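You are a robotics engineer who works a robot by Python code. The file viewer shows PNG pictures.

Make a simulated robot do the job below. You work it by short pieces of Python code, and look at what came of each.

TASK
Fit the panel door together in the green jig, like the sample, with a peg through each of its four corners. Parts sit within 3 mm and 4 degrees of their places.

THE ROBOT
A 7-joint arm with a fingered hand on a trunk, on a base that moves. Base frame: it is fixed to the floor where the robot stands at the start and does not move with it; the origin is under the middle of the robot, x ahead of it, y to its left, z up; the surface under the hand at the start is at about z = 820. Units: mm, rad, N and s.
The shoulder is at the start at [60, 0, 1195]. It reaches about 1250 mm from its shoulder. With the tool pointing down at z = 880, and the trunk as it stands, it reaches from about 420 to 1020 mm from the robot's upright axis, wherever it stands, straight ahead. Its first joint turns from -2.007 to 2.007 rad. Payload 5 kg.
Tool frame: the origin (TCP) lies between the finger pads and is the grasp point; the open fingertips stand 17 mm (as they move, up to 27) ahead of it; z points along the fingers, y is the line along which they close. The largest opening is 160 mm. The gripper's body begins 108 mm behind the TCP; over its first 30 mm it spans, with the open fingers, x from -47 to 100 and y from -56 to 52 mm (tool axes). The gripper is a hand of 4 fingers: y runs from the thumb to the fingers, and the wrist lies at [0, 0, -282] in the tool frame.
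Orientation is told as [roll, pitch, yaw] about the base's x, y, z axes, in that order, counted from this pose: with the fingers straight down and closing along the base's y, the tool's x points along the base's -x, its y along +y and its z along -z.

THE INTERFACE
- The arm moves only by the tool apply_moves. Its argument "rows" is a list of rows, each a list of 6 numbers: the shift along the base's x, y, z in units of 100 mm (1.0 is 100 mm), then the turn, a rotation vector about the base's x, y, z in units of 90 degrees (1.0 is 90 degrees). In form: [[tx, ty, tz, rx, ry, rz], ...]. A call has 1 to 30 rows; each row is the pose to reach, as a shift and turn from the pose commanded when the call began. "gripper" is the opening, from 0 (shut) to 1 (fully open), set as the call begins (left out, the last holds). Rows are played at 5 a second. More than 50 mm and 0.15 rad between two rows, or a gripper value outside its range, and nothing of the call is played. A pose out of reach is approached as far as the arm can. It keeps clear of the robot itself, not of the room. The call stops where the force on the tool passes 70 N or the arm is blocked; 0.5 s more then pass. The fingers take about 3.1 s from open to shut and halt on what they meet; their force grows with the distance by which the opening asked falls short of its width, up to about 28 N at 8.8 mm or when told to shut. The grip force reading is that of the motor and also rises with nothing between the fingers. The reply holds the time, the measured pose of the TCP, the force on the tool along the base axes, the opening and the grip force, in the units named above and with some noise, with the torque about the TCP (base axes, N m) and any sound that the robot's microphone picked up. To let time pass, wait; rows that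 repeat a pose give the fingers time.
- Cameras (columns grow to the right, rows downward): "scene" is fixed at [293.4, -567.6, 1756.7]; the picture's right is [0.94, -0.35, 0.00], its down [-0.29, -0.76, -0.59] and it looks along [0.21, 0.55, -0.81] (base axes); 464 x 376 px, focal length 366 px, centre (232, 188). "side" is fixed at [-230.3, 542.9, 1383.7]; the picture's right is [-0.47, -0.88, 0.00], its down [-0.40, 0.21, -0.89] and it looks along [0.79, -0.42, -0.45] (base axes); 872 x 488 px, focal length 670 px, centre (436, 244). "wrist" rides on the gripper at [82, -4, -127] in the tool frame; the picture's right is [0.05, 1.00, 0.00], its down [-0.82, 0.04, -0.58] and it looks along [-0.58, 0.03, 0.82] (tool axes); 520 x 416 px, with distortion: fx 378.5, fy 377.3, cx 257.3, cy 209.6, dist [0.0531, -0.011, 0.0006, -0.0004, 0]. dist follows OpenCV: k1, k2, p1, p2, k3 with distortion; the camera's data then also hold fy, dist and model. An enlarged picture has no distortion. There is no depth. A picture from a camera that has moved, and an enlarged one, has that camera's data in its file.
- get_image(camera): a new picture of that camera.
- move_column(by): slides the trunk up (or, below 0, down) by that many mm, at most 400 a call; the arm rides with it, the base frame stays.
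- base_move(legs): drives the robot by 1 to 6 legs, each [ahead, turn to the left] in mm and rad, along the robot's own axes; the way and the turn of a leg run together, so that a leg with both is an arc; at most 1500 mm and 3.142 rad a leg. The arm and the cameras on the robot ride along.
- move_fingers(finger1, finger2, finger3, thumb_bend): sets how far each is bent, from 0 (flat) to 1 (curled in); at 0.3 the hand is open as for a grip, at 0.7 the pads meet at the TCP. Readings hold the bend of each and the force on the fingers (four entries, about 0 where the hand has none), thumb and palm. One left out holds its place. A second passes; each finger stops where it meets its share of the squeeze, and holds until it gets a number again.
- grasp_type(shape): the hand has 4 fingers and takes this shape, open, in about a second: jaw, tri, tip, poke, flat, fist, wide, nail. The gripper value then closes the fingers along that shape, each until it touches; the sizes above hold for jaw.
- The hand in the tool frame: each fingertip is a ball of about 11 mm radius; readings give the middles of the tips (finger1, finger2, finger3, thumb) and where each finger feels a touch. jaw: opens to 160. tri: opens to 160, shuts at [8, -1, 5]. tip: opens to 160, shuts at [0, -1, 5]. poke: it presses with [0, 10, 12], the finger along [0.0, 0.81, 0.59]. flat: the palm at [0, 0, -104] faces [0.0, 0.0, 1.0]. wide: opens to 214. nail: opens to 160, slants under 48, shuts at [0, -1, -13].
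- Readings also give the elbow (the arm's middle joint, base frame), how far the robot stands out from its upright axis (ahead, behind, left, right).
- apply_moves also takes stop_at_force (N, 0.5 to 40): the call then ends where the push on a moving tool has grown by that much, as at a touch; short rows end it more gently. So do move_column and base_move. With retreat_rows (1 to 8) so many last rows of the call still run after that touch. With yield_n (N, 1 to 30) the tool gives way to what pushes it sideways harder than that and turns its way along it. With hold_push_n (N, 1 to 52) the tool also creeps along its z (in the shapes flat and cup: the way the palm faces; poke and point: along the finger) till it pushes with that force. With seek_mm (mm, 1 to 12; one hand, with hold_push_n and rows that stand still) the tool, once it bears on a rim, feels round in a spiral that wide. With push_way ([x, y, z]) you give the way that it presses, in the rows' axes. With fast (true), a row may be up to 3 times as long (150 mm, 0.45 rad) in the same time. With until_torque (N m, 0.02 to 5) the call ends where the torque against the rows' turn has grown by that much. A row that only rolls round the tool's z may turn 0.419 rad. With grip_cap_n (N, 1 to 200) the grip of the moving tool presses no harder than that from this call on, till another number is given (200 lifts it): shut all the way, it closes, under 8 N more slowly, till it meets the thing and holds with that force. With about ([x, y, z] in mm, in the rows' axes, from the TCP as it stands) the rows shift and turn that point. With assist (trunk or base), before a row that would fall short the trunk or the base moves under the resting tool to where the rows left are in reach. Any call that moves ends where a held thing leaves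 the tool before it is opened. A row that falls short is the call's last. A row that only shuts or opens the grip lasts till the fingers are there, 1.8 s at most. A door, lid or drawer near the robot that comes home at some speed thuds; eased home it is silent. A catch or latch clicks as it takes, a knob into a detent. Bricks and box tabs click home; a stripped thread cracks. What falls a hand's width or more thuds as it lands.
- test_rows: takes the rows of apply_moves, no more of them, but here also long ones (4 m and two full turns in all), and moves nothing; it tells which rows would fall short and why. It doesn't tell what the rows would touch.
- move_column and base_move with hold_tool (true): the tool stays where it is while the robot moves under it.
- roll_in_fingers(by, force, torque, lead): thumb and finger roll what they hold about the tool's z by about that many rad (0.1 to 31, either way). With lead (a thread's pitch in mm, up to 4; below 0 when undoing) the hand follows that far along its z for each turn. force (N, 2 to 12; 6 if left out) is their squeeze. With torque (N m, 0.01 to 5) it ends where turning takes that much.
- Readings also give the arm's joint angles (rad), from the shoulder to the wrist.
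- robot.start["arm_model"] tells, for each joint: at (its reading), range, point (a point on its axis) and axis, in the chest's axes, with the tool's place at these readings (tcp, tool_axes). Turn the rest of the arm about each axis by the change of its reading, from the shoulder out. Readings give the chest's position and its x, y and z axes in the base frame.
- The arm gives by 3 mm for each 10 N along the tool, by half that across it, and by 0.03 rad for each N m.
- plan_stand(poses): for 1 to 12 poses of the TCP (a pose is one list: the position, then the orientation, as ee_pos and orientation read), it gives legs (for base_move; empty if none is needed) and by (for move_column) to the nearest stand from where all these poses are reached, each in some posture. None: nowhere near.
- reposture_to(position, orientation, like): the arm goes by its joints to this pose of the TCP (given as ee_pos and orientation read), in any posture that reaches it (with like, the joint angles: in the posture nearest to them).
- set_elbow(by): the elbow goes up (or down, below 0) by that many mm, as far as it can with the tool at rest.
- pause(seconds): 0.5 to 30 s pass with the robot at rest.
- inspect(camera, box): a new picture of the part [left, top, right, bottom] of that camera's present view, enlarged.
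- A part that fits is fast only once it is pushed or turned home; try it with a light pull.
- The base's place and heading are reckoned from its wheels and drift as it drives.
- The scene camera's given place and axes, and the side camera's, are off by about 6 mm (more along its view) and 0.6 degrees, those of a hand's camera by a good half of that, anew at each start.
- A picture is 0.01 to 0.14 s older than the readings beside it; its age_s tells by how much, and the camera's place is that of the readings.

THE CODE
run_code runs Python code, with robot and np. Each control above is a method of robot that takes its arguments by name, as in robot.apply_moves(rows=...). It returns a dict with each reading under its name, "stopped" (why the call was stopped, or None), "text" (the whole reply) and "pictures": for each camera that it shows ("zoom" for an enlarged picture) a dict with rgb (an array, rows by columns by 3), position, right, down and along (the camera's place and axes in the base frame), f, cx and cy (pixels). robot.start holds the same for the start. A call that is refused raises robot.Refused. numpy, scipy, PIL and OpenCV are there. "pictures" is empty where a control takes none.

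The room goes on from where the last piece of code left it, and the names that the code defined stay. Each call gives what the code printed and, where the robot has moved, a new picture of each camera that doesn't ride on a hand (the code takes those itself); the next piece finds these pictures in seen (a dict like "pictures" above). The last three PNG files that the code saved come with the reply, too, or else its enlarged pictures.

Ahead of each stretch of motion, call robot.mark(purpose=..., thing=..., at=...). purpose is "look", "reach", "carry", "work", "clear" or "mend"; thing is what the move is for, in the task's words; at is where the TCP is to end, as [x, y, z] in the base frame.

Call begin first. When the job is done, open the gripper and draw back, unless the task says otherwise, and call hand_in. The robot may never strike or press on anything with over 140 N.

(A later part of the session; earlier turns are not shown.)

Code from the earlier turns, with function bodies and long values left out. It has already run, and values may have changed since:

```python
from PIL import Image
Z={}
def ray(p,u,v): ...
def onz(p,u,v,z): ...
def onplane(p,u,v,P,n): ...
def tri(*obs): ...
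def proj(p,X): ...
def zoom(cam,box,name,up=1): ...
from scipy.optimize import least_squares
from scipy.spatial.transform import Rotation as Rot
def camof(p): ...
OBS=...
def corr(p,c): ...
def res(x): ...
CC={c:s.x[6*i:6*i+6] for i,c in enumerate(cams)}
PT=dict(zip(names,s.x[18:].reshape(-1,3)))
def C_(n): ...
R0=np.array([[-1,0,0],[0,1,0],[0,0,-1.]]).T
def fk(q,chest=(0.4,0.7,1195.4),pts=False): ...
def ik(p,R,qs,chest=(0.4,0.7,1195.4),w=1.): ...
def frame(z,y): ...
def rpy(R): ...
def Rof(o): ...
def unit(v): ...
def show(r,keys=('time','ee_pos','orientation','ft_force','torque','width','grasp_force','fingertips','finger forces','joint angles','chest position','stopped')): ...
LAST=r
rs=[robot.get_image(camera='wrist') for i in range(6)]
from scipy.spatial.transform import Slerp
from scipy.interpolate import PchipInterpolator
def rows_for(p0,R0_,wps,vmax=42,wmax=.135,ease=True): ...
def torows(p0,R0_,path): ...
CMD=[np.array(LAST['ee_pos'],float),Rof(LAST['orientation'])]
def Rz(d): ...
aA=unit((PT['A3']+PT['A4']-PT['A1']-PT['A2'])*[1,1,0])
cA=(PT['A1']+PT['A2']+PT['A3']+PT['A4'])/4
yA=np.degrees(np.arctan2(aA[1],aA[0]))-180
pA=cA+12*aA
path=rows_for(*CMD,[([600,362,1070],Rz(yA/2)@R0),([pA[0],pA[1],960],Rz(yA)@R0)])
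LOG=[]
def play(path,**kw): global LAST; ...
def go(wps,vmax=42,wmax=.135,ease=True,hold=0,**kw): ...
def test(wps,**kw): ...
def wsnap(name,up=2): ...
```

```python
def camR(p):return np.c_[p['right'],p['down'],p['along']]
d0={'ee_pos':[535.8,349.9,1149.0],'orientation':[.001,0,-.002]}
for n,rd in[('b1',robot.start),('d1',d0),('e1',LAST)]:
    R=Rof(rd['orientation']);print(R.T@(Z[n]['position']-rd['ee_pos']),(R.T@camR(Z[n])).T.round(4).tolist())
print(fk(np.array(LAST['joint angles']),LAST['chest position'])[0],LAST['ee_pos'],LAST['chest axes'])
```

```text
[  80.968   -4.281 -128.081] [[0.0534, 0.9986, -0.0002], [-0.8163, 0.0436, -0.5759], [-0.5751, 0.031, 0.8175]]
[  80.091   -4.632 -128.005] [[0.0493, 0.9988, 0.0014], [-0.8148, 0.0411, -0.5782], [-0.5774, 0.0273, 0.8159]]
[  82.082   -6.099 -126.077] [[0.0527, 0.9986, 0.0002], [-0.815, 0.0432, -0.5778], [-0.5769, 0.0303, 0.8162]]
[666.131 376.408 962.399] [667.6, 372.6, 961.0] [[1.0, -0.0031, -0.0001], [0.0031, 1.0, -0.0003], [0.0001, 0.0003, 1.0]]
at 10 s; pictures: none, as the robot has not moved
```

```python
def addobs(d):
    for k,v in d.items():OBS.setdefault(k,[]).extend(v)
addobs({'sLn':[('d1',647,405)],'sLf':[('d1',654,542)],'mLn':[('d1',581,444)],'mLf':[('d1',584,499)],'hL':[('d1',468,372)],'scLn':[('d1',852,79)],'scLf':[('d1',860,674),('e1',870,285)],
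'Ah1':[('d2',559,135),('e1',338,487)],'Ah2':[('d2',431,742)],'A1':[('d2',666,234),('e1',141,409)],'A2':[('d2',422,188),('e1',548,427)],'A3':[('d2',547,720),('e3',227,41)],'A4':[('d2',338,689),('e3',835,71)],
'Bh1':[('e2',129,485)],'Bh2':[('e2',880,467)],'B1':[('e2',211,570)],'B2':[('e2',178,435)],'B3':[('e2',808,555)],'B4':[('e2',815,418)]})
GROUPS=[['sLn','sLf','sRn','sRf','mLn','mLf','mRn','mRf'],['A1','A2','A3','A4','B1','B2','B3','B4','T1','T2','Th'],['B3b','k3b','r1b','r2b'],['scLn','scLf','scRn'],['smL','smR']]
def vkey(p):
    c=camof(p);return c if c!='wrist' else tuple(np.round(p['position'],1))
HE=np.zeros(6);VW={};EXTRA=[]
def corrw(p,he,vw):
    q=dict(p);R=camR(p);R2=Rot.from_rotvec(vw[3:]).as_matrix()@R@Rot.from_rotvec(he[3:]).as_matrix()
    q['position']=np.array(p['position'])+R@he[:3]+vw[:3];q['right'],q['down'],q['along']=R2.T
    return q
def C_(n):
    p=Z[n] if isinstance(n,str) else n;k=vkey(p)
    return corr(p,CC[k]) if isinstance(k,str) else corrw(p,HE,VW.get(k,np.zeros(6)))
def BA(verbose=True):
    global HE,VW,PT
    names=[k for k in OBS if len({vkey(Z[o[0]]) for o in OBS[k]})>1]
    pics=sorted({o[0] for k in names for o in OBS[k]});pk={n:vkey(Z[n]) for n in pics}
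    views=sorted({v for v in pk.values() if not isinstance(v,str)});v0=vkey(Z['b1']);nv=len(views)
    X0=np.array([PT[k] if k in PT else tri(*[(C_(n),u,v) for n,u,v in OBS[k]])[0] for k in names])
    byp={n:[(i,u,v) for i,k in enumerate(names) for m,u,v in OBS[k] if m==n] for n in pics}
    byp={n:(np.array([a[0] for a in l]),np.array([a[1:] for a in l],float)) for n,l in byp.items()}
    def res(x):
        c={'scene':x[:6],'side':x[6:12]};he=x[12:18];vw=dict(zip(views,x[18:18+6*nv].reshape(-1,6)));X=x[18+6*nv:].reshape(-1,3);r=[]
        for n in pics:
            p=corr(Z[n],c[pk[n]]) if isinstance(pk[n],str) else corrw(Z[n],he,vw[pk[n]])
            r.append(((proj(p,X[byp[n][0]]).T-byp[n][1])/1.5).ravel())
        for k in c:r+=[c[k][:3]/5,c[k][3:]/.008]
        r+=[he[:3]/2.2,he[3:]/.004]
        for k in views:r.append(vw[k]/([2,2,.5,.001,.001,.003] if k==v0 else [.5,.5,.5,.001,.001,.001]))
        d=dict(zip(names,X))
        for g in GROUPS:
            zz=np.array([d[k][2] for k in g]);r.append((zz-zz.mean())/.3)
        for f in EXTRA:r.append(np.atleast_1d(f(d)))
        return np.concatenate(r)
    x0=np.r_[CC['scene'],CC['side'],HE,np.ravel([VW.get(k,np.zeros(6)) for k in views]),X0.ravel()]
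    s=least_squares(res,x0,loss='soft_l1',x_scale=np.r_[np.tile([1,1,1,.001,.001,.001],3+nv),np.ones(X0.size)],max_nfev=30)
    x=s.x;CC['scene']=x[:6];CC['side']=x[6:12];HE=x[12:18];VW=dict(zip(views,x[18:18+6*nv].reshape(-1,6)));PT=dict(zip(names,x[18+6*nv:].reshape(-1,3)))
    print('cost',s.cost,'HE',HE[:3],HE[3:]*1e3,CC['scene'],CC['side'])
    for k in views:print(k,VW[k][:3],VW[k][3:]*1e3)
    for k in names:
        e=[(n,np.round(proj(C_(n),PT[k])-[u,v],1).tolist()) for n,u,v in OBS[k]];e=[a for a in e if np.abs(a[1]).max()>3]
        if verbose or e:print(k,PT[k].round(1),e)
BA()
```

```text
cost 31.724212594985246 HE [-2.296 -1.057 -2.885] [-2.866 -1.342 -0.233] [ 4.198  0.379 -1.872  0.003 -0.008 -0.009] [-1.45   2.565 -3.303 -0.     0.004  0.002]
(np.float64(452.1), np.float64(347.5), np.float64(1276.7)) [ 0.867 -0.727  0.412] [ 0.019 -0.479 -3.302]
(np.float64(455.7), np.float64(345.3), np.float64(1277.0)) [-0.107 -0.012 -0.39 ] [-0.127  0.547 -0.156]
(np.float64(750.1), np.float64(369.0), np.float64(1086.9)) [0.037 0.028 0.035] [-0.019  0.205  0.393]
sLn [552.7 284.  886.3] []
sLf [571.8 284.2 886.3] [('a7', [3.7, -1.3])]
sRn [556.3 -15.2 886.3] []
sRf [575.  -14.9 886.4] []
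mLn [558.6 274.4 886.3] []
mLf [566.2 274.4 886.4] []
mRn [561.5  -5.5 886.3] []
mRf [569.2  -5.7 886.4] []
hL [553.  256.1 872. ] []
hR [555.8   6.9 871.9] []
scLn [517.  309.6 838.2] []
scLf [606.8 310.6 838.4] []
scRn [521.  -41.8 838.4] []
Ah1 [574.7 382.3 831.5] []
Ah2 [733.1 362.8 831.7] []
A1 [593.4 407.8 837.1] []
A2 [586.2 352.7 836.8] []
A3 [721.1 392.3 837.2] []
A4 [714.9 337.4 837. ] []
Bh1 [461.4 491.7 831.3] []
Bh2 [456.4 332.1 831.5] []
B1 [439.5 477.1 837. ] []
B2 [482.5 475.6 837.1] []
B3 [435.8 347.8 837.1] []
B4 [478.5 346.5 837.2] []
B3b [435.1 347.9 819.2] []
p1 [414.5 239.1 860.7] []
p2 [415.7 198.8 860.2] []
p3 [416.2 159.2 860.2] []
p4 [416.6 119.3 860.2] []
p1b [414.4 239.2 840.3] []
k1 [389.7 263.4 840. ] []
k2 [439.  264.4 840.3] []
k3 [391.1  94.4 840.7] []
k4 [441.1  94.4 840.1] []
k3b [391.2  94.8 819.1] []
PtL [773.1 291.7 969.5] []
PtR [836.7  89.5 969.6] []
PbL [767.3 288.9 826.5] [('c4', [1.1, -3.5])]
r1 [741.3 243.5 848. ] [('c4', [1.0, -3.4])]
r2 [782.5 111.3 848.8] []
r3 [775.5 254.1 847.7] []
r4 [817.3 123.2 847.5] []
r1b [741.6 243.3 819.1] []
r2b [783.7 110.9 819.1] []
T1 [ 566.4 -158.5  837. ] []
T2 [ 612.8 -177.3  837.1] []
Th [ 590.2 -191.6  837.1] []
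smL [ 692.5  -83.9 1077.9] []
smR [ 761.2 -376.4 1077.8] []
at 10 s; pictures: none, as the robot has not moved
```

```python
aA=unit((PT['A3']+PT['A4']-PT['A1']-PT['A2'])*[1,1,0]);cA=(PT['A1']+PT['A2']+PT['A3']+PT['A4'])/4
RA=frame([0,0,-1],np.cross([0,0,-1],aA))
print(RA, rpy(RA))
# commanded pose vs reading
off=np.array(LAST['ee_pos'])-CMD[0];print('off',off,Rot.from_matrix(Rof(LAST['orientation'])@CMD[1].T).as_rotvec())
pA=cA+18*aA+1.3*RA[:,1]
robot.mark(purpose='reach',thing='wide rail',at=[float(pA[0]),float(pA[1]),837])
r=go([([pA[0],pA[1],900],RA),([pA[0],pA[1],848],RA)],vmax=35,gripper=.425)
wsnap('f0')
```

```text
[[ 0.993 -0.119  0.   ]
 [-0.119 -0.993  0.   ]
 [ 0.     0.    -1.   ]] [0.    0.    3.022]
off [ 0.289 -1.422  1.   ] [-0.002  0.002 -0.006]
time: 11.5; ee_pos: [670.9, 369.6, 848.9]; orientation: [0.002, -0.002, 3.023]; ft_force: [0.2, 0.3, 0.6]; torque: [-0.01, 0.0, -0.01]; width: 67.6; grasp_force: 0.0; fingertips: [[29.6, 43.1, 6.4], [-0.1, 44.5, 7.1], [-29.8, 44.5, 6.3], [0.6, -45.6, 4.1]]; finger forces: [0.0, 0.1, 0.0, 0.0, 0.0, 0.0]; joint angles: [-0.703, 1.206, -0.553, 1.065, 0.613, 1.026, 1.82]; chest position: [-174.9, 0.3, 1197.7]; stopped: None
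at 11 s; pictures: scene, side, f0.png
```

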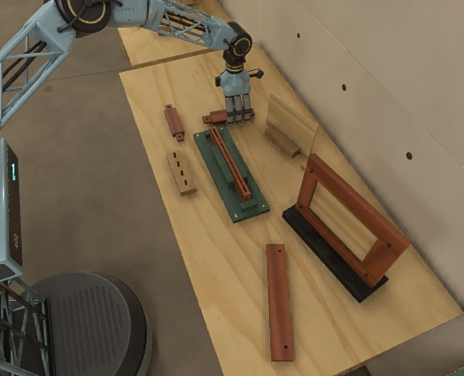

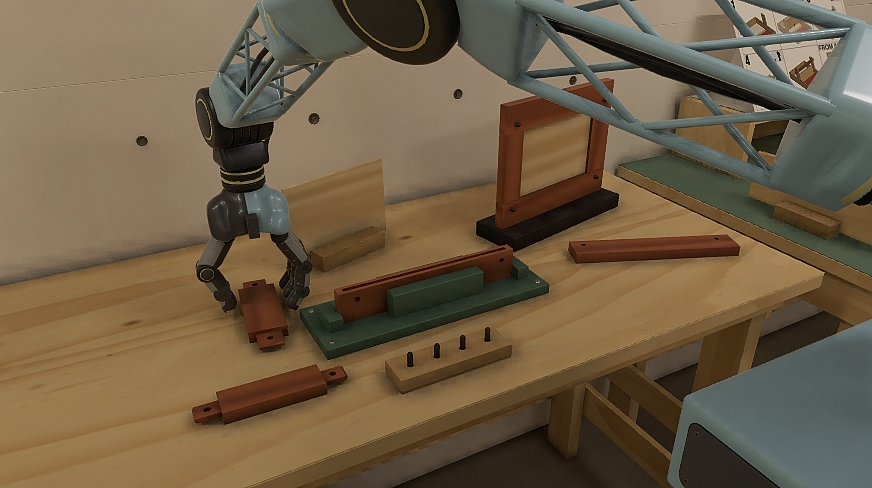

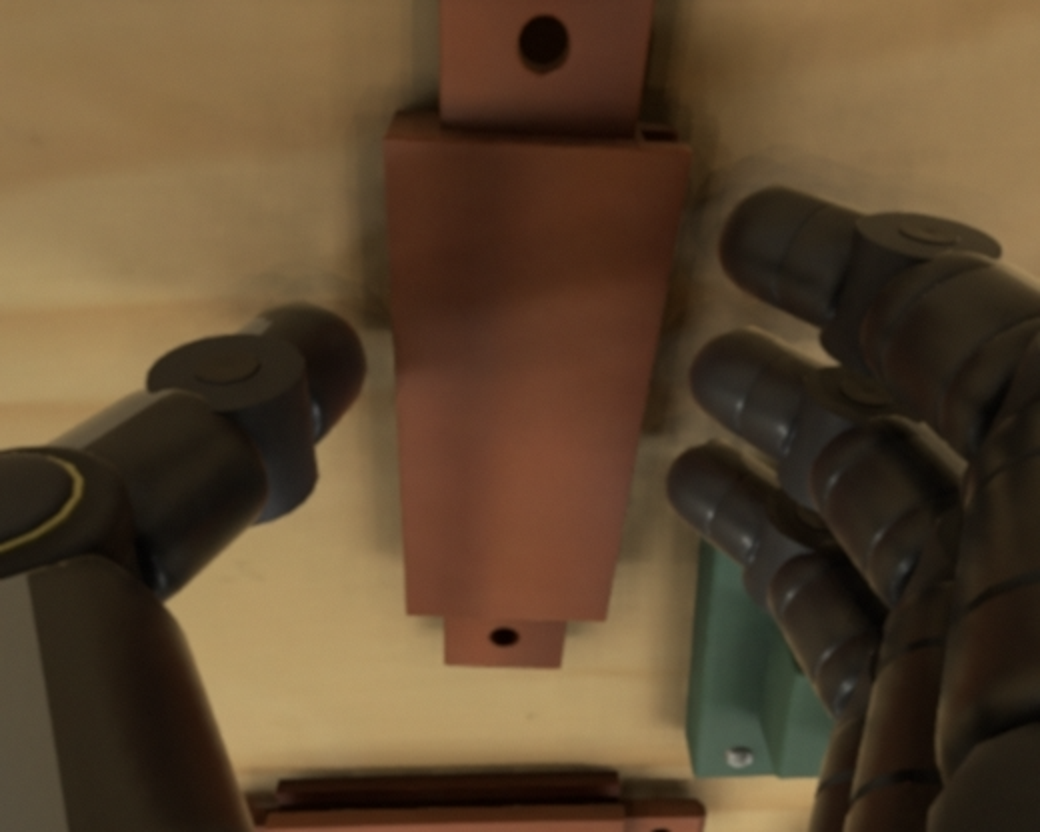

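```python
addobs({'A3':[('f0',386,139)],'A4':[('f0',691,148)],'A1':[('f0',406,614)],'A2':[('f0',607,620)],'Ah1':[('f0',504,637)],'Ah2':[('f0',543.5,44)],'scLn':[('f0',739,759)]})
print([ (k,(proj(C_('f0'),PT[k])-OBS[k][-1][1:]).round(1)) for k in['A1','A2','A3','A4','Ah1','Ah2','scLn']])
BA(False)
print({k:PT[k].round(1) for k in['A1','A2','A3','A4','B3b','sLn','mLn']})
R=Rof(LAST['orientation']);print(R.T@(Z['f0']['position']-LAST['ee_pos']),(R.T@camR(Z['f0'])).T.round(4).tolist())
print([ (R.T@(PT[k]-LAST['ee_pos'])).round(1) for k in['A1','A2','A3','A4']])
```

```text
[('A1', array([ 1.2, -3.9])), ('A2', array([-0.8, -2.5])), ('A3', array([-0.8, -5.7])), ('A4', array([ 2.1, -0.8])), ('Ah1', array([ 0.2, -3.7])), ('Ah2', array([ 3. , -3.3])), ('scLn', array([ 0.2, -3. ]))]
cost 35.5186435225806 HE [-2.199 -0.934 -2.908] [-2.784 -1.442 -0.178] [ 4.703  1.395 -2.254  0.003 -0.008 -0.008] [-0.665  2.211 -3.241 -0.     0.004  0.003]
(np.float64(452.1), np.float64(347.5), np.float64(1276.7)) [ 0.84  -0.754  0.422] [ 0.011 -0.506 -2.941]
(np.float64(455.7), np.float64(345.3), np.float64(1277.0)) [-0.108 -0.013 -0.372] [-0.128  0.569 -0.004]
(np.float64(750.1), np.float64(369.0), np.float64(1086.9)) [-0.164  0.102  0.165] [0.112 0.641 0.538]
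(np.float64(754.6), np.float64(364.6), np.float64(975.8)) [ 0.2   -0.077 -0.138] [-0.139 -0.368 -0.289]
sLf [571.7 284.4 886.9] [('a7', [3.7, -1.3])]
PbL [767.  289.1 827.1] [('c4', [1.1, -3.5])]
r1 [741.  243.7 848.6] [('c4', [1.0, -3.4])]
{'A1': array([593.3, 407.8, 837.8]), 'A2': array([586. , 352.7, 837.4]), 'A3': array([720.8, 392.2, 837.9]), 'A4': array([714.6, 337.5, 837.6]), 'B3b': array([435.1, 347.9, 819.9]), 'sLn': array([552.7, 284.2, 886.9]), 'mLn': array([558.5, 274.6, 886.9])}
[  83.45    -4.684 -127.077] [[0.0509, 0.9987, 0.0006], [-0.814, 0.0419, -0.5793], [-0.5785, 0.029, 0.8152]]
[array([-81.6, -28.8,  11.2]), array([-82.2,  26.8,  11.7]), array([ 46.9, -28.4,  10.8]), array([47.2, 26.7, 11.2])]
at 11 s; pictures: none, as the robot has not moved
```

```python
p=CMD[0].copy();p[2]=837.0;p[1]+=.3
r=go([(p,RA)],vmax=6,ease=False,stop_at_force=4)
r=go([(CMD[0],CMD[1])],gripper=.2)
wsnap('f1')
```

```text
time: 12.7; ee_pos: [671.5, 369.8, 838.1]; orientation: [0.004, -0.002, 3.023]; ft_force: [-0.4, 0.3, 1.6]; torque: [-0.05, -0.03, -0.03]; width: 67.9; grasp_force: 0.0; fingertips: [[29.5, 45.6, 6.2], [-0.7, 45.0, 5.9], [-30.9, 45.1, 5.7], [0.6, -45.6, 4.1]]; finger forces: [0.1, 0.7, 0.4, 0.0, 0.0, 0.0]; joint angles: [-0.702, 1.22, -0.552, 1.058, 0.614, 1.018, 1.822]; chest position: [-175.0, 0.4, 1197.7]; stopped: stopped in row 2: the force on the tool changed by as much as was asked; the commanded pose now lies on the row's line, as far along as the tool got
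time: 14.0; ee_pos: [671.6, 370.2, 837.9]; orientation: [0.004, -0.002, 3.023]; ft_force: [0.5, 0.3, -0.3]; torque: [-0.05, 0.0, 0.03]; width: 51.0; grasp_force: 27.7; fingertips: [[29.3, 36.5, 6.3], [0.3, 36.5, 5.2], [-30.0, 36.1, 7.0], [0.4, -36.8, 3.9]]; finger forces: [9.0, 8.4, 9.4, 0.0, 26.0, 0.0]; joint angles: [-0.702, 1.22, -0.55, 1.058, 0.614, 1.018, 1.822]; chest position: [-174.9, 0.4, 1197.7]; stopped: None
at 14 s; pictures: scene, side, f1.png
```

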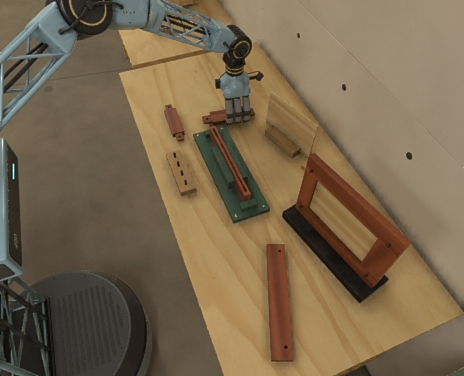

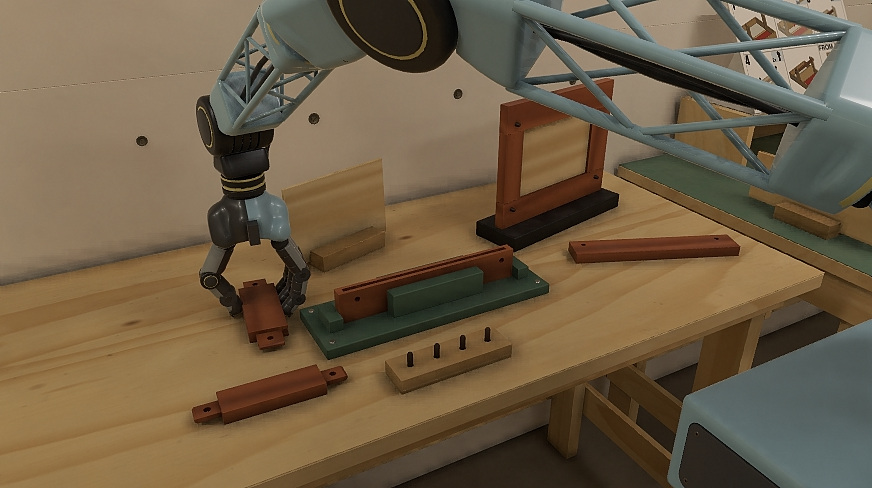

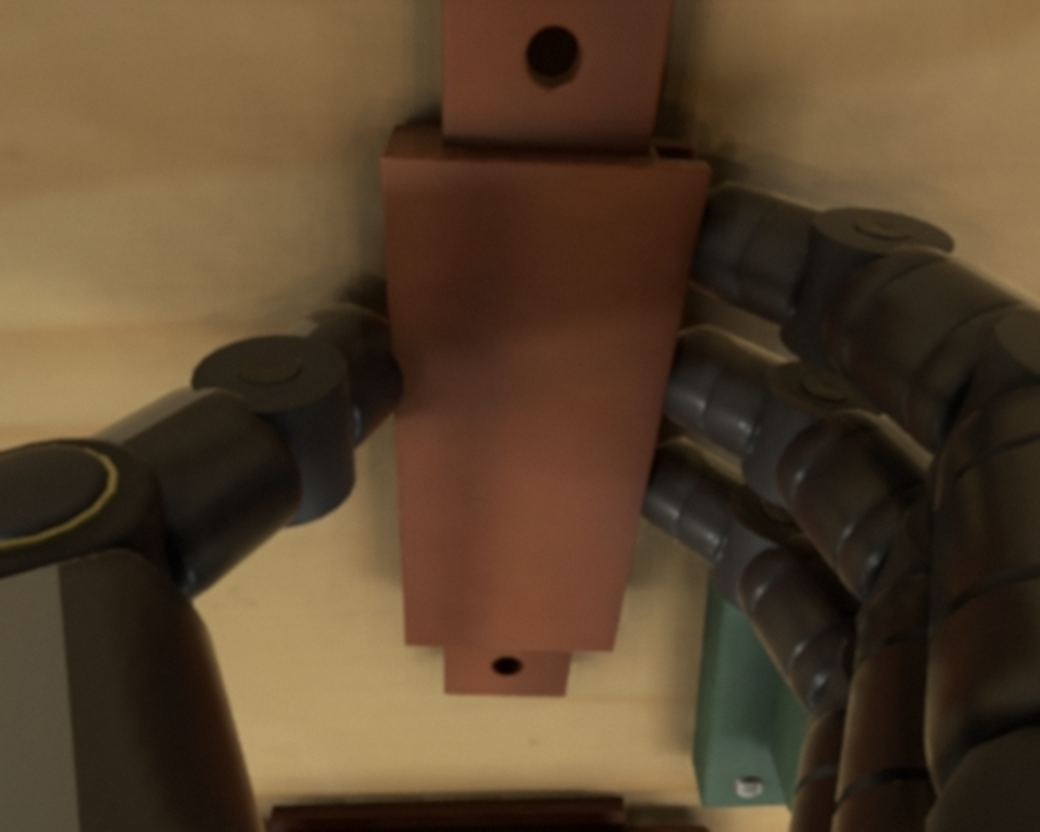

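```python
MNT_p=np.array([81.9,-4.6,-127.1]);MNT_R=Rot.from_matrix(np.array([[0.0516,0.9987,0.0005],[-0.815,0.0425,-0.5778],[-0.577,0.0294,0.8162]]).T).as_matrix()
def toolpose(n):
    p=Z[n] if isinstance(n,str) else n
    R=Rot.from_matrix(camR(p)).as_matrix()@MNT_R.T;return np.array(p['position'])-R@MNT_p,R
print(toolpose('f1')[0],rpy(toolpose('f1')[1]),CMD[0])
eS=unit((PT['sLn']+PT['sLf']-PT['sRn']-PT['sRf'])*[1,1,0]);nS=np.cross(eS,[0,0,1]);Rh=frame(nS,-eS);print(eS)
mL=(PT['mLn']+PT['mLf'])/2-18.4*eS;print(mL)
def mixR(Ra,Rb,t):return Slerp([0,1],Rot.from_matrix([Ra,Rb]))(t).as_matrix()
pre=mL-9*nS+[0,0,115+16]
wps=[([668,368,885],mixR(RA,Rh,.02)),([622,330,1000],mixR(RA,Rh,.45)),([565,268,1035],mixR(RA,Rh,.9)),(pre,Rh)]
test(wps)
```

```text
[671.927 369.819 838.689] [ 0.003 -0.002  3.022] [671.5 369.8 838.1]
[-0.012  1.    -0.   ]
[562.525 256.204 886.951]
14 every row is in reach
fingertips at the last pose, as now bent (base frame): [[559.0, 218.0, 1049.0], [560.0, 219.0, 1019.0], [560.0, 219.0, 989.0], [556.0, 291.0, 1019.0]]
at 14 s; pictures: scene, side
```

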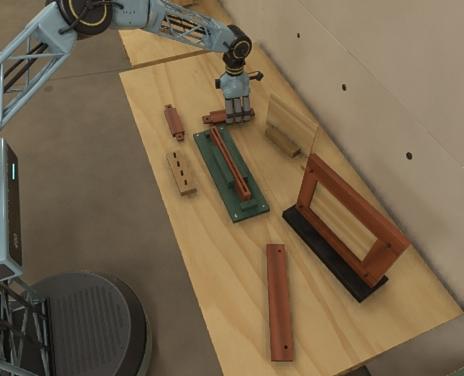

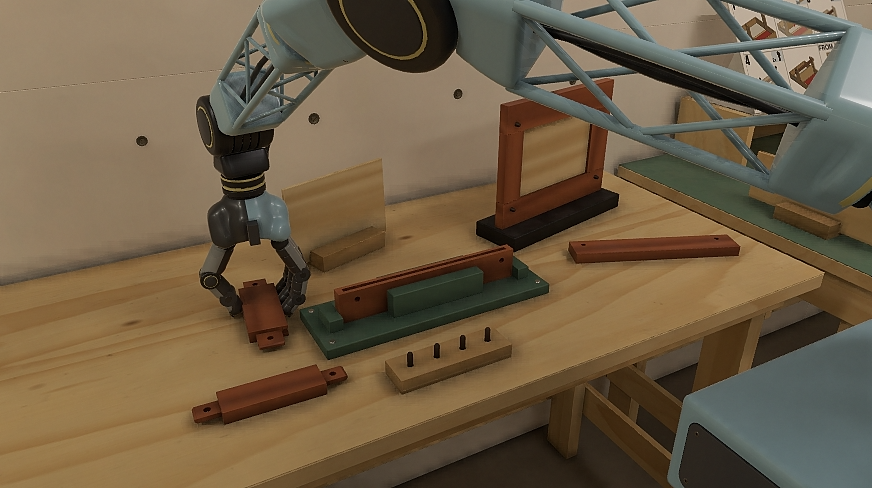

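```python
robot.mark(purpose='carry',thing='wide rail to the left mortise',at=[float(x) for x in pre])
r=go(wps,vmax=30,wmax=.09)
wsnap('g0')
print(toolpose('g0')[0],Rot.from_matrix(toolpose('g0')[1]@Rh.T).as_rotvec(),pre)
```

```text
time: 18.5; ee_pos: [553.6, 253.6, 1019.9]; orientation: [-1.858, 1.567, 1.305]; ft_force: [0.3, 0.2, -1.1]; torque: [0.0, 0.05, 0.02]; width: 50.6; grasp_force: 27.4; fingertips: [[29.3, 36.5, 6.3], [0.3, 36.5, 5.2], [-30.0, 36.1, 7.0], [0.4, -36.8, 3.9]]; finger forces: [9.2, 8.5, 9.1, 0.0, 26.7, 0.0]; joint angles: [-1.126, 1.025, -0.595, 2.253, 0.689, -1.272, 1.984]; chest position: [-175.1, 0.2, 1197.5]; stopped: None
[ 554.502  254.666 1020.099] [ 0.004 -0.002  0.01 ] [ 553.526  256.1   1017.951]
at 18 s; pictures: scene, side, g0.png
```

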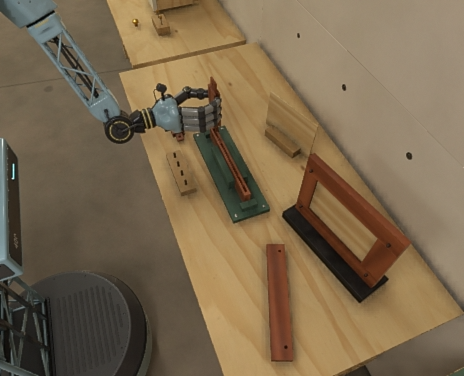

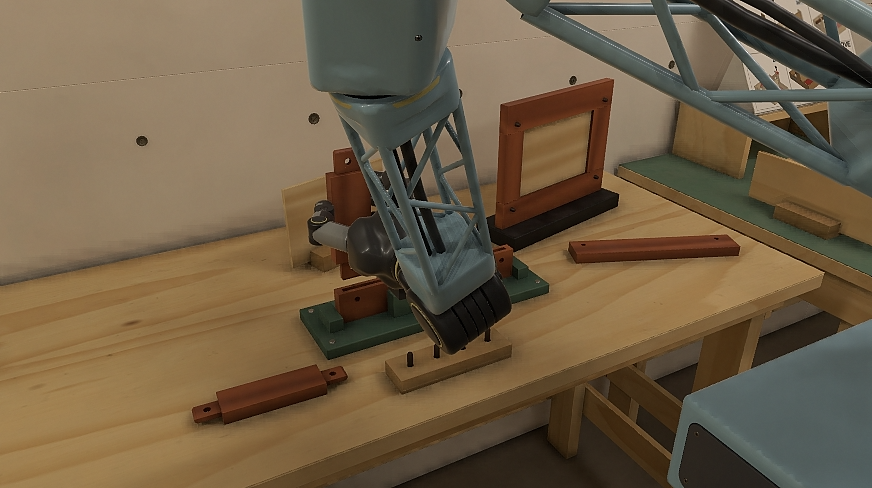

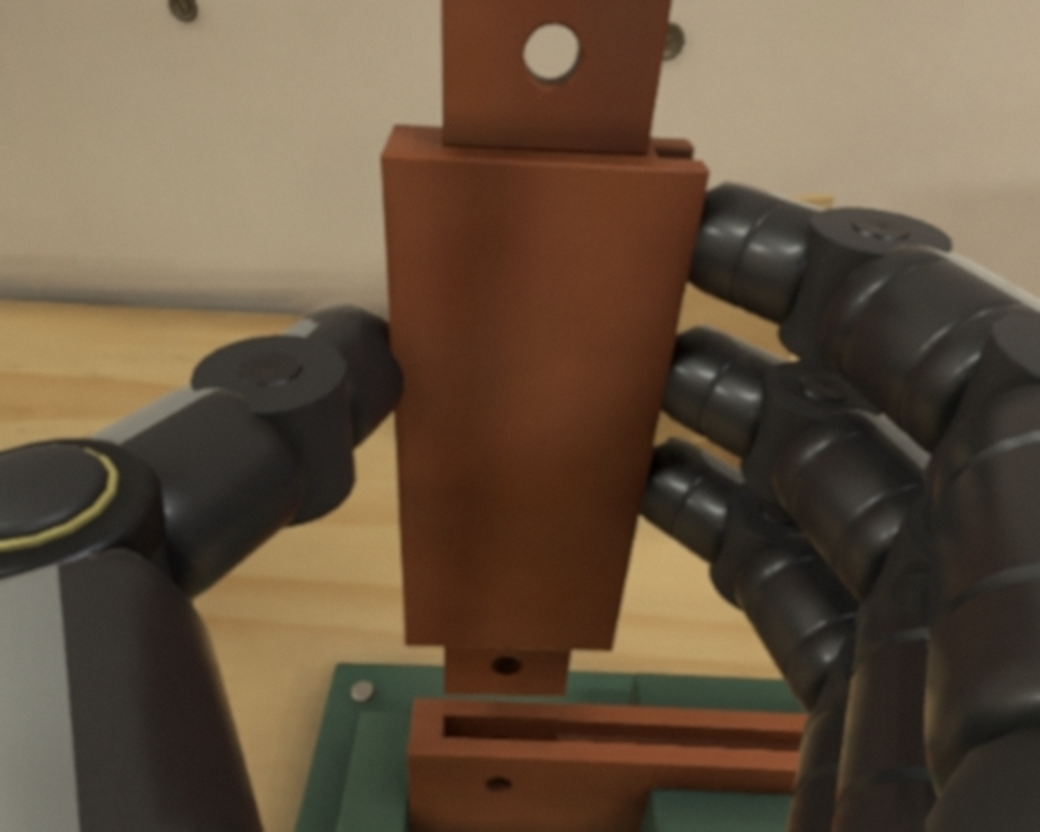

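```python
zoom('wrist',[165,290,325,416],'g1',2)
zoom('wrist',[180,0,370,152],'g2',2)
zoom('side',[300,240,420,320],'g3')
```

```text
at 18 s; pictures: g1.png, g2.png, g3.png
```

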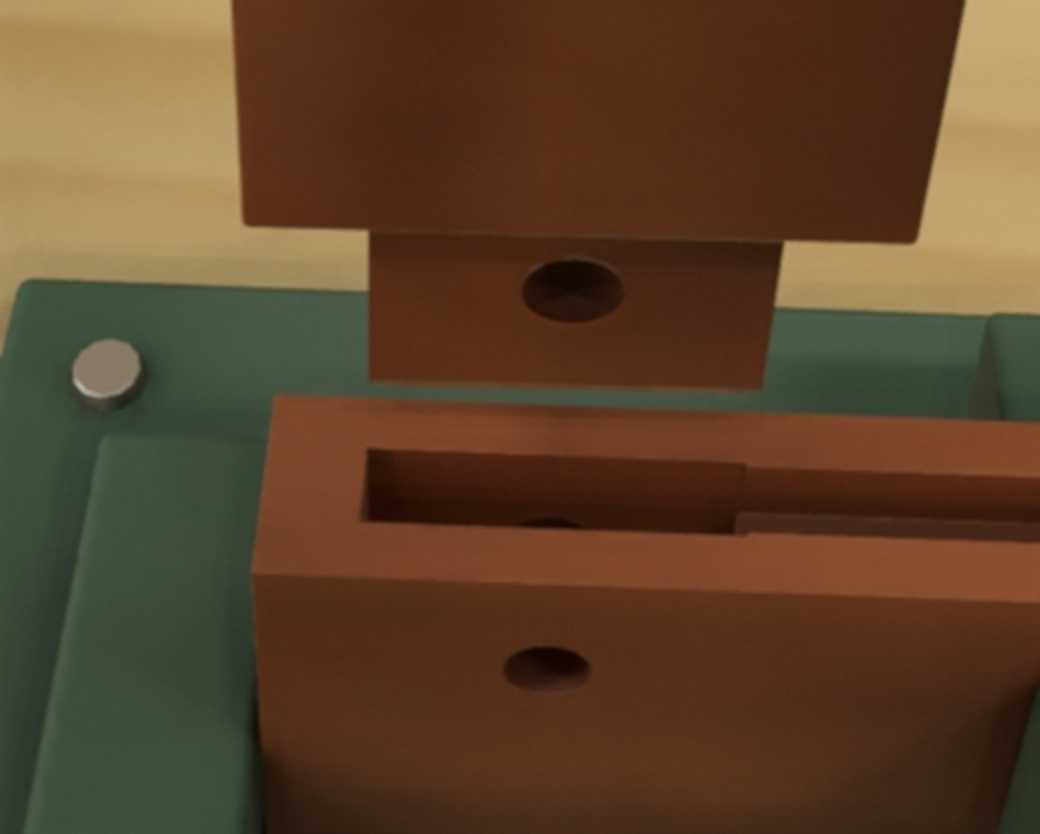

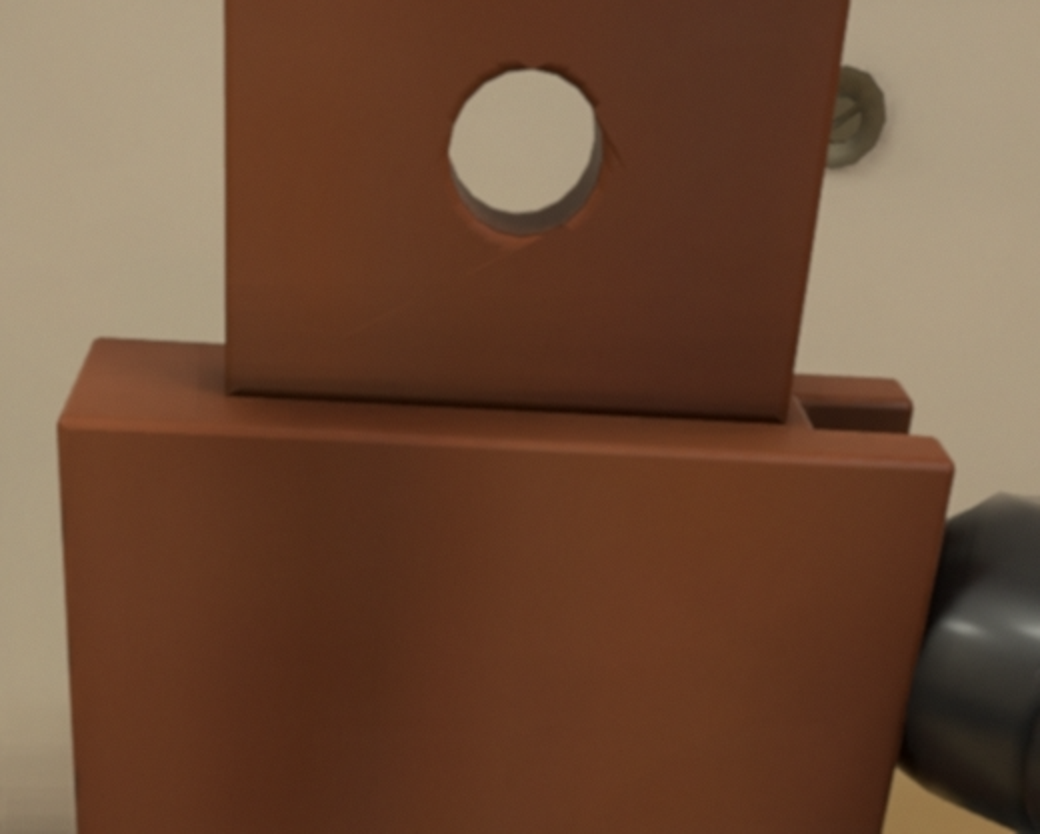

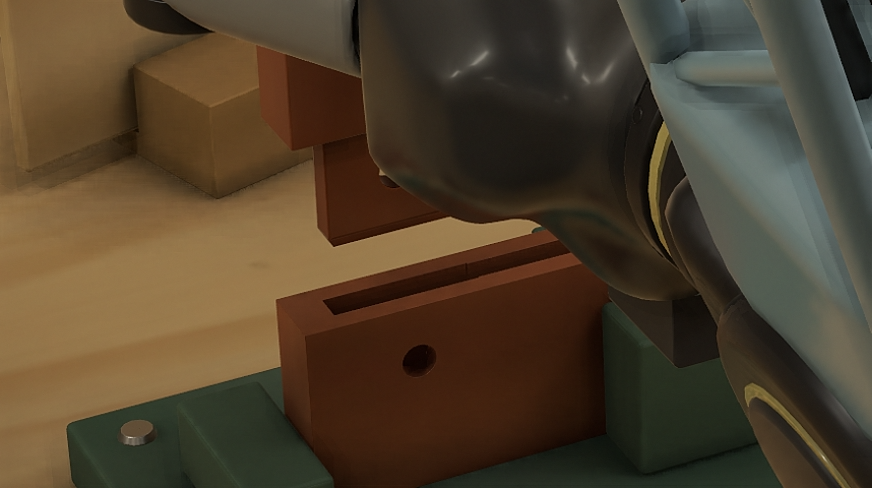

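```python
addobs({'sLn':[('g1',252,573),('g3',304,335)],'sLf':[('g1',275,395),('g3',276,300)],'mLn':[('g1',362,520),('g3',334,315)],'mLf':[('g1',368,448),('g3',322,300)],'hL':[('g1',547,669),('g3',419,360)],'scLf':[('g1',106,369),('g3',137,429)],
'mL2f':[('g1',746,463),('g3',467,263),('b1',318,506),('d1',329,489)],'mL2n':[('g1',748,534),('b1',313,453),('d1',324,436)]})
GROUPS[0]+=['mL2f','mL2n']
BA(False)
print({k:PT[k].round(1) for k in['sLn','sLf','mLn','mLf','mL2n','mL2f','hL','sRn','mRn','mRf','hR']})
def fitpose(obs,p0,R0_,prior=None):
    def res(x):
        R=Rot.from_rotvec(x[3:]).as_matrix()@R0_;r=[]
        for n,u,v,X in obs:r+=list(proj(C_(n),p0+x[:3]+R@np.array(X,float))-[u,v])
        if prior is not None:r+=list(x/np.array(prior))
        return np.array(r)
    s=least_squares(res,np.zeros(6),loss='soft_l1',f_scale=2,x_scale=[1,1,1,.01,.01,.01])
    print('res',s.fun[:2*len(obs)].reshape(-1,2).round(1).tolist())
    return p0+s.x[:3],Rot.from_rotvec(s.x[3:]).as_matrix()@R0_
eS=unit((PT['sLn']+PT['sLf']-PT['sRn']-PT['sRf'])*[1,1,0]);nS=np.cross(eS,[0,0,1]);RS=np.c_[nS,eS,[0,0,1]]
H=64.5;W=27.5
ob=[('g1',243,225,(-9,W,-H)),('g1',917,243,(-9,-W,-H)),('g1',369,381,(-3.5,17.8,-H-29)),('g1',763,390,(-3.5,-17.8,-H-29)),('g1',573,289,(-3.5,0,-79.8)),
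('g2',58,428,(-9,W,H)),('g2',955,470,(-9,-W,H)),('g2',96,338,(9,W,H)),('g2',900,380,(9,-W,H)),('g2',526,151,(-3.5,0,79.8)),('g3',291,151,(-9,W,-H)),('g3',328,238,(-3.5,17.8,-H-29))]
pr,Rr=fitpose(ob,np.array([562,256,1002.]),RS)
mL=(PT['mLn']+PT['mLf']+PT['mL2n']+PT['mL2f'])/4
tip=pr+Rr@[0,0,-H-32]
print('rail',pr,Rot.from_matrix(Rr@RS.T).as_rotvec(),'tip',tip,'mortise',mL,tip-mL)
```

```text
cost 38.33964307185015 HE [-2.781 -0.219 -3.706] [-2.522 -0.052 -0.444] [ 4.956  1.031 -1.654  0.004 -0.009 -0.008] [-1.208  1.005 -1.992  0.     0.004  0.004]
(np.float64(427.2), np.float64(256.2), np.float64(1101.8)) [ 0.096  0.315 -0.144] [0.18  0.02  0.011]
(np.float64(452.1), np.float64(347.5), np.float64(1276.7)) [ 0.712 -0.725  0.533] [-0.101 -0.533 -2.654]
(np.float64(455.7), np.float64(345.3), np.float64(1277.0)) [-0.202 -0.012 -0.241] [-0.092  0.647 -0.017]
(np.float64(750.1), np.float64(369.0), np.float64(1086.9)) [-0.171  0.008  0.173] [0.058 0.69  0.776]
(np.float64(754.6), np.float64(364.6), np.float64(975.8)) [ 0.205 -0.274 -0.143] [-0.232 -0.38  -0.18 ]
sLf [571.7 284.4 887.8] [('a7', [3.6, -1.1])]
PbL [767.  289.3 828.1] [('c4', [1.1, -3.5])]
r1 [741.  243.9 849.6] [('c4', [0.9, -3.4])]
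{'sLn': array([552.7, 284.1, 888. ]), 'sLf': array([571.7, 284.4, 887.8]), 'mLn': array([558.6, 274.5, 887.9]), 'mLf': array([566.1, 274.6, 888. ]), 'mL2n': array([559.1, 237.9, 887.9]), 'mL2f': array([566.5, 237.8, 887.9]), 'hL': array([553. , 256.2, 873.4]), 'sRn': array([556.6, -14.8, 887.9]), 'mRn': array([561.8,  -5.1, 887.9]), 'mRf': array([569.4,  -5.3, 888. ]), 'hR': array([556. ,   7.3, 873.5])}
res [[2.4, -0.1], [-2.7, 0.5], [0.7, -1.7], [-1.7, -0.6], [0.0, 2.7], [-0.3, -6.3], [0.8, -2.6], [-2.2, 1.1], [-0.0, 1.3], [0.5, 2.9], [1.9, -2.4], [1.9, -0.3]]
rail [ 562.802  255.623 1001.138] [ 0.005 -0.014  0.017] tip [564.192 256.1   904.65 ] mortise [562.553 256.212 887.931] [ 1.638 -0.113 16.719]
at 18 s; pictures: none, as the robot has not moved
```

```python
def retarget(pobj,Robj,ptgt,Rtgt,tcp):
    """command that takes the held object from (pobj,Robj) to (ptgt,Rtgt)"""
    dR=Rtgt@Robj.T
    return CMD[0]+(ptgt+dR@(tcp-pobj))-tcp,dR@CMD[1]
tp=toolpose('g1')
A_in=(tp[1].T@(pr-tp[0]),tp[1].T@Rr)
pt,Rt=retarget(pr,Rr,mL+[0,0,H+32+2],RS,tp[0])
print(pt,CMD[0])
r=go([(pt,Rt)],vmax=8,ease=False)
zoom('wrist',[165,290,325,416],'h1',2)
zoom('side',[300,240,420,320],'h3')
tp=toolpose('h1');pr=tp[0]+tp[1]@A_in[0];Rr=tp[1]@A_in[1]
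print(pr+Rr@[0,0,-H-32]-mL,Rot.from_matrix(Rr@RS.T).as_rotvec())
```

```text
[ 553.538  256.916 1003.366] [ 553.526  256.1   1017.951]
time: 19.5; ee_pos: [552.8, 255.3, 1004.6]; orientation: [0.059, 1.556, -3.081]; ft_force: [0.1, 0.5, 0.7]; torque: [0.0, 0.01, 0.02]; width: 50.6; grasp_force: 27.8; fingertips: [[29.3, 36.5, 6.3], [0.3, 36.5, 5.2], [-30.0, 36.1, 7.0], [0.4, -36.8, 3.9]]; finger forces: [9.1, 8.5, 9.1, 0.0, 26.8, 0.0]; joint angles: [-1.122, 1.042, -0.576, 2.238, 0.721, -1.257, 1.967]; chest position: [-175.0, 0.3, 1197.5]; stopped: None
[-1.009  0.034  1.742] [-0.     0.    -0.005]
at 19 s; pictures: scene, side, h1.png, h3.png
```

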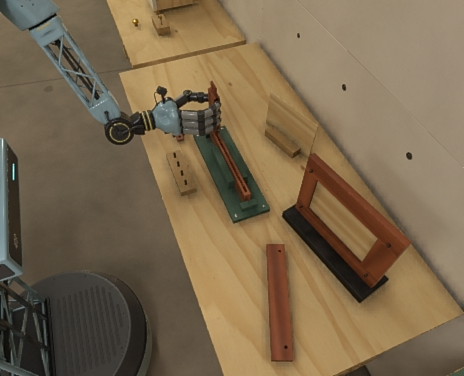

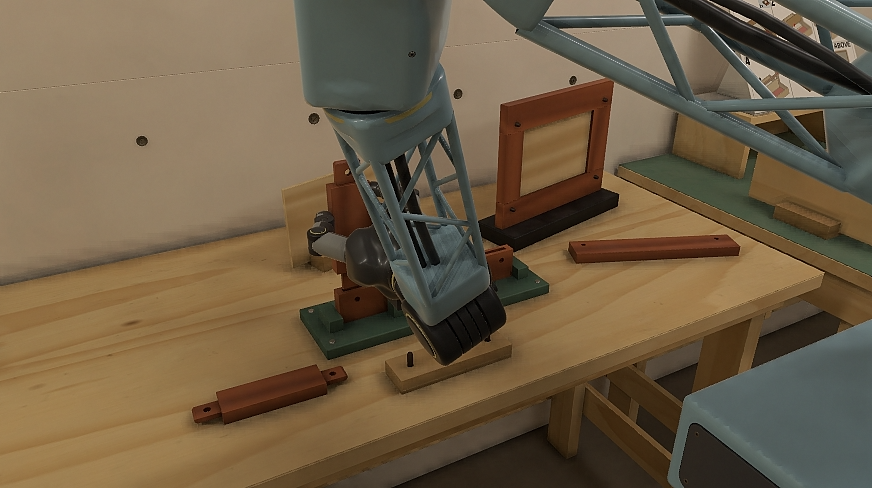

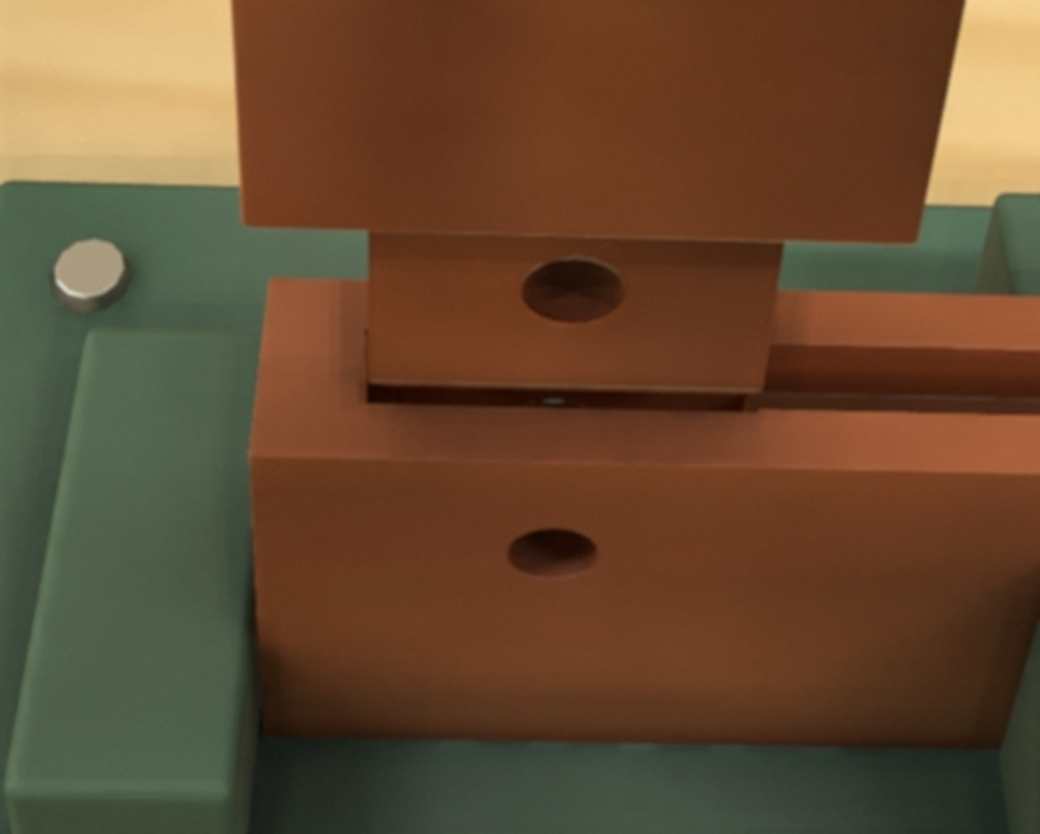

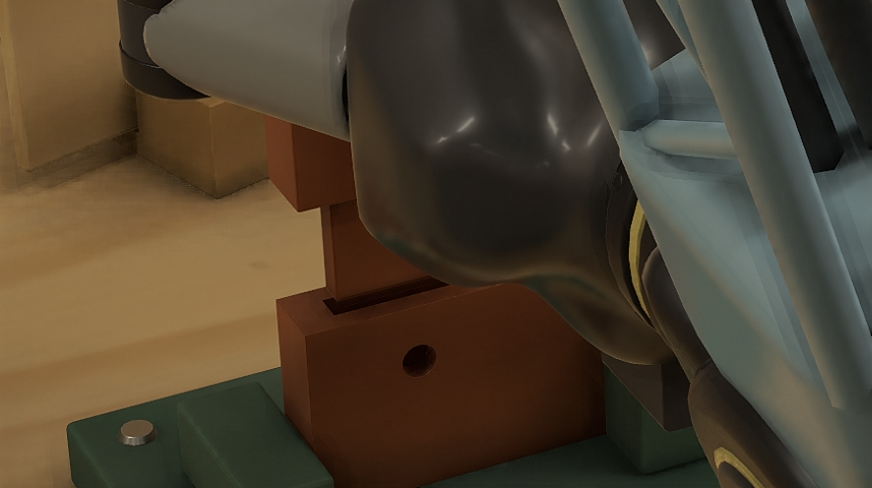

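```python
def state(n,hold):
    tp=toolpose(n);return tp[0]+tp[1]@hold[0],tp[1]@hold[1]
p=CMD[0].copy()+[.8,0,0]
robot.mark(purpose='work',thing='wide rail into the left mortise',at=[float(p[0]),float(p[1]),float(p[2]-34)])
r=go([(p+[0,0,-3],CMD[1]),(p+[0,0,-35],CMD[1])],vmax=4,ease=False,stop_at_force=8)
print(r['text'])
zoom('wrist',[165,290,325,416],'h4',2)
pr,Rr=state('h4',A_in);print(pr+Rr@[0,0,-H]-mL,Rot.from_matrix(Rr@RS.T).as_rotvec())
```

```text
time: 22.1; ee_pos: [552.6, 255.9, 972.7]; orientation: [0.052, 1.559, -3.088]; ft_force: [0.0, -0.4, 2.1]; torque: [0.01, -0.02, -0.02]; width: 50.6; grasp_force: 28.2; fingertips: [[29.3, 36.5, 6.3], [0.3, 36.5, 5.2], [-30.0, 36.1, 7.0], [0.4, -36.8, 3.9]]; finger forces: [9.3, 8.6, 9.1, 0.0, 26.6, 0.0]; joint angles: [-1.108, 1.115, -0.548, 2.201, 0.75, -1.281, 1.99]; chest position: [-174.2, 0.4, 1198.6]; stopped: stopped in row 9: the force on the tool changed by as much as was asked; the commanded pose now lies on the row's line, as far along as the tool got
time: 22.1
ee_pos: [552.6, 255.9, 972.7]
orientation: [0.052, 1.559, -3.088]
ft_force: [0.0, -0.4, 2.1]
torque: [0.01, -0.02, -0.02]
width: 50.6
grasp_force: 28.2
shape: jaw
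bend: [0.57, 0.57, 0.57, 0.57]
finger forces: [9.3, 8.6, 9.1, 0.0, 26.6, 0.0]
fingertips: [[29.3, 36.5, 6.3], [0.3, 36.5, 5.2], [-30.0, 36.1, 7.0], [0.4, -36.8, 3.9]]
touch: [[30.7, 28.3, 4.6], [0.0, 28.4, 6.0], [-30.0, 27.9, 5.7], [0.2, -28.0, 3.7]]
joint angles: [-1.108, 1.115, -0.548, 2.201, 0.75, -1.281, 1.99]
elbow: [112.7, 403.0, 1385.7]
joints allow a turn about the tool's z of: [2.793, -2.618]
trunk travel left (down, up): [-554.0, 436.0]
robot x, y, heading: [-173.0, -4.2, -0.005]
stands out: [748.0, 310.0, 501.0, 350.0]
chest position: [-174.2, 0.4, 1198.6]
chest axes: [[1.0, -0.0031, 0.0], [0.0031, 1.0, -0.0002], [0.0, 0.0002, 1.0]]
stopped in row 9: the force on the tool changed by as much as was asked; the commanded pose now lies on the row's line, as far along as the tool got
[-0.343  0.608  1.554] [-0.001 -0.001 -0.005]
at 22 s; pictures: scene, side, h4.png
```

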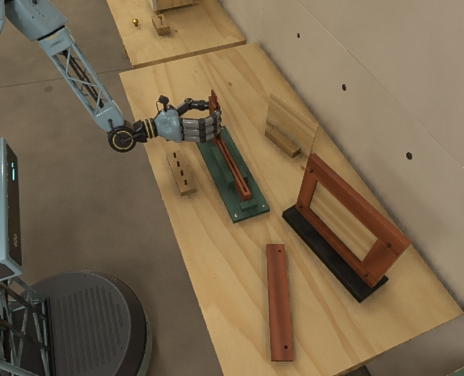

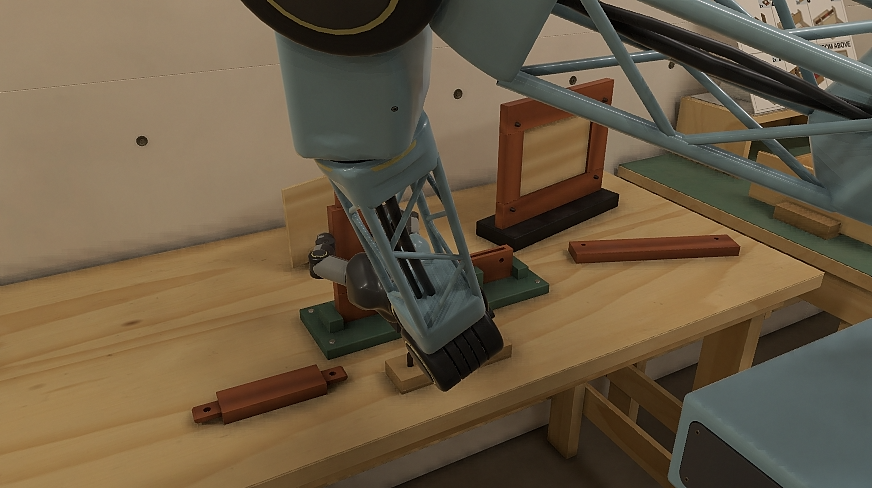

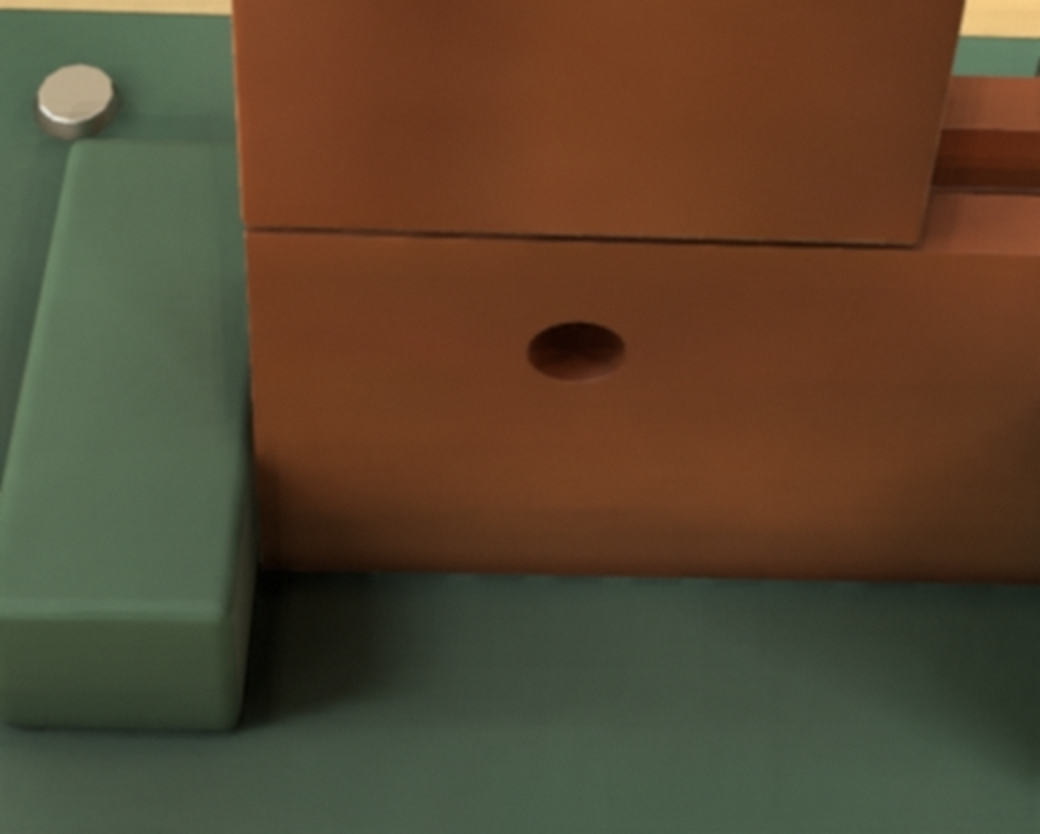

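```python
r=go([(CMD[0]+[0,0,-3],CMD[1])],vmax=1.5,ease=False,stop_at_force=15)
zoom('wrist',[165,290,325,416],'h5',2)
pr,Rr=state('h5',A_in);print(pr+Rr@[0,0,-H]-mL,Rot.from_matrix(Rr@RS.T).as_rotvec())
```

```text
time: 22.8; ee_pos: [553.1, 255.7, 972.4]; orientation: [0.002, 1.559, -3.14]; ft_force: [-1.7, 0.2, 9.6]; torque: [-0.03, -0.03, 0.03]; width: 50.6; grasp_force: 28.2; fingertips: [[29.3, 36.5, 6.3], [0.3, 36.5, 5.2], [-30.0, 36.1, 7.0], [0.4, -36.8, 3.9]]; finger forces: [9.2, 8.6, 9.1, 0.0, 27.1, 0.2]; joint angles: [-1.107, 1.119, -0.546, 2.197, 0.75, -1.283, 1.991]; chest position: [-174.6, 0.3, 1198.8]; stopped: None
[0.384 0.755 0.811] [ 0.001 -0.003 -0.005]
at 23 s; pictures: scene, side, h5.png
```

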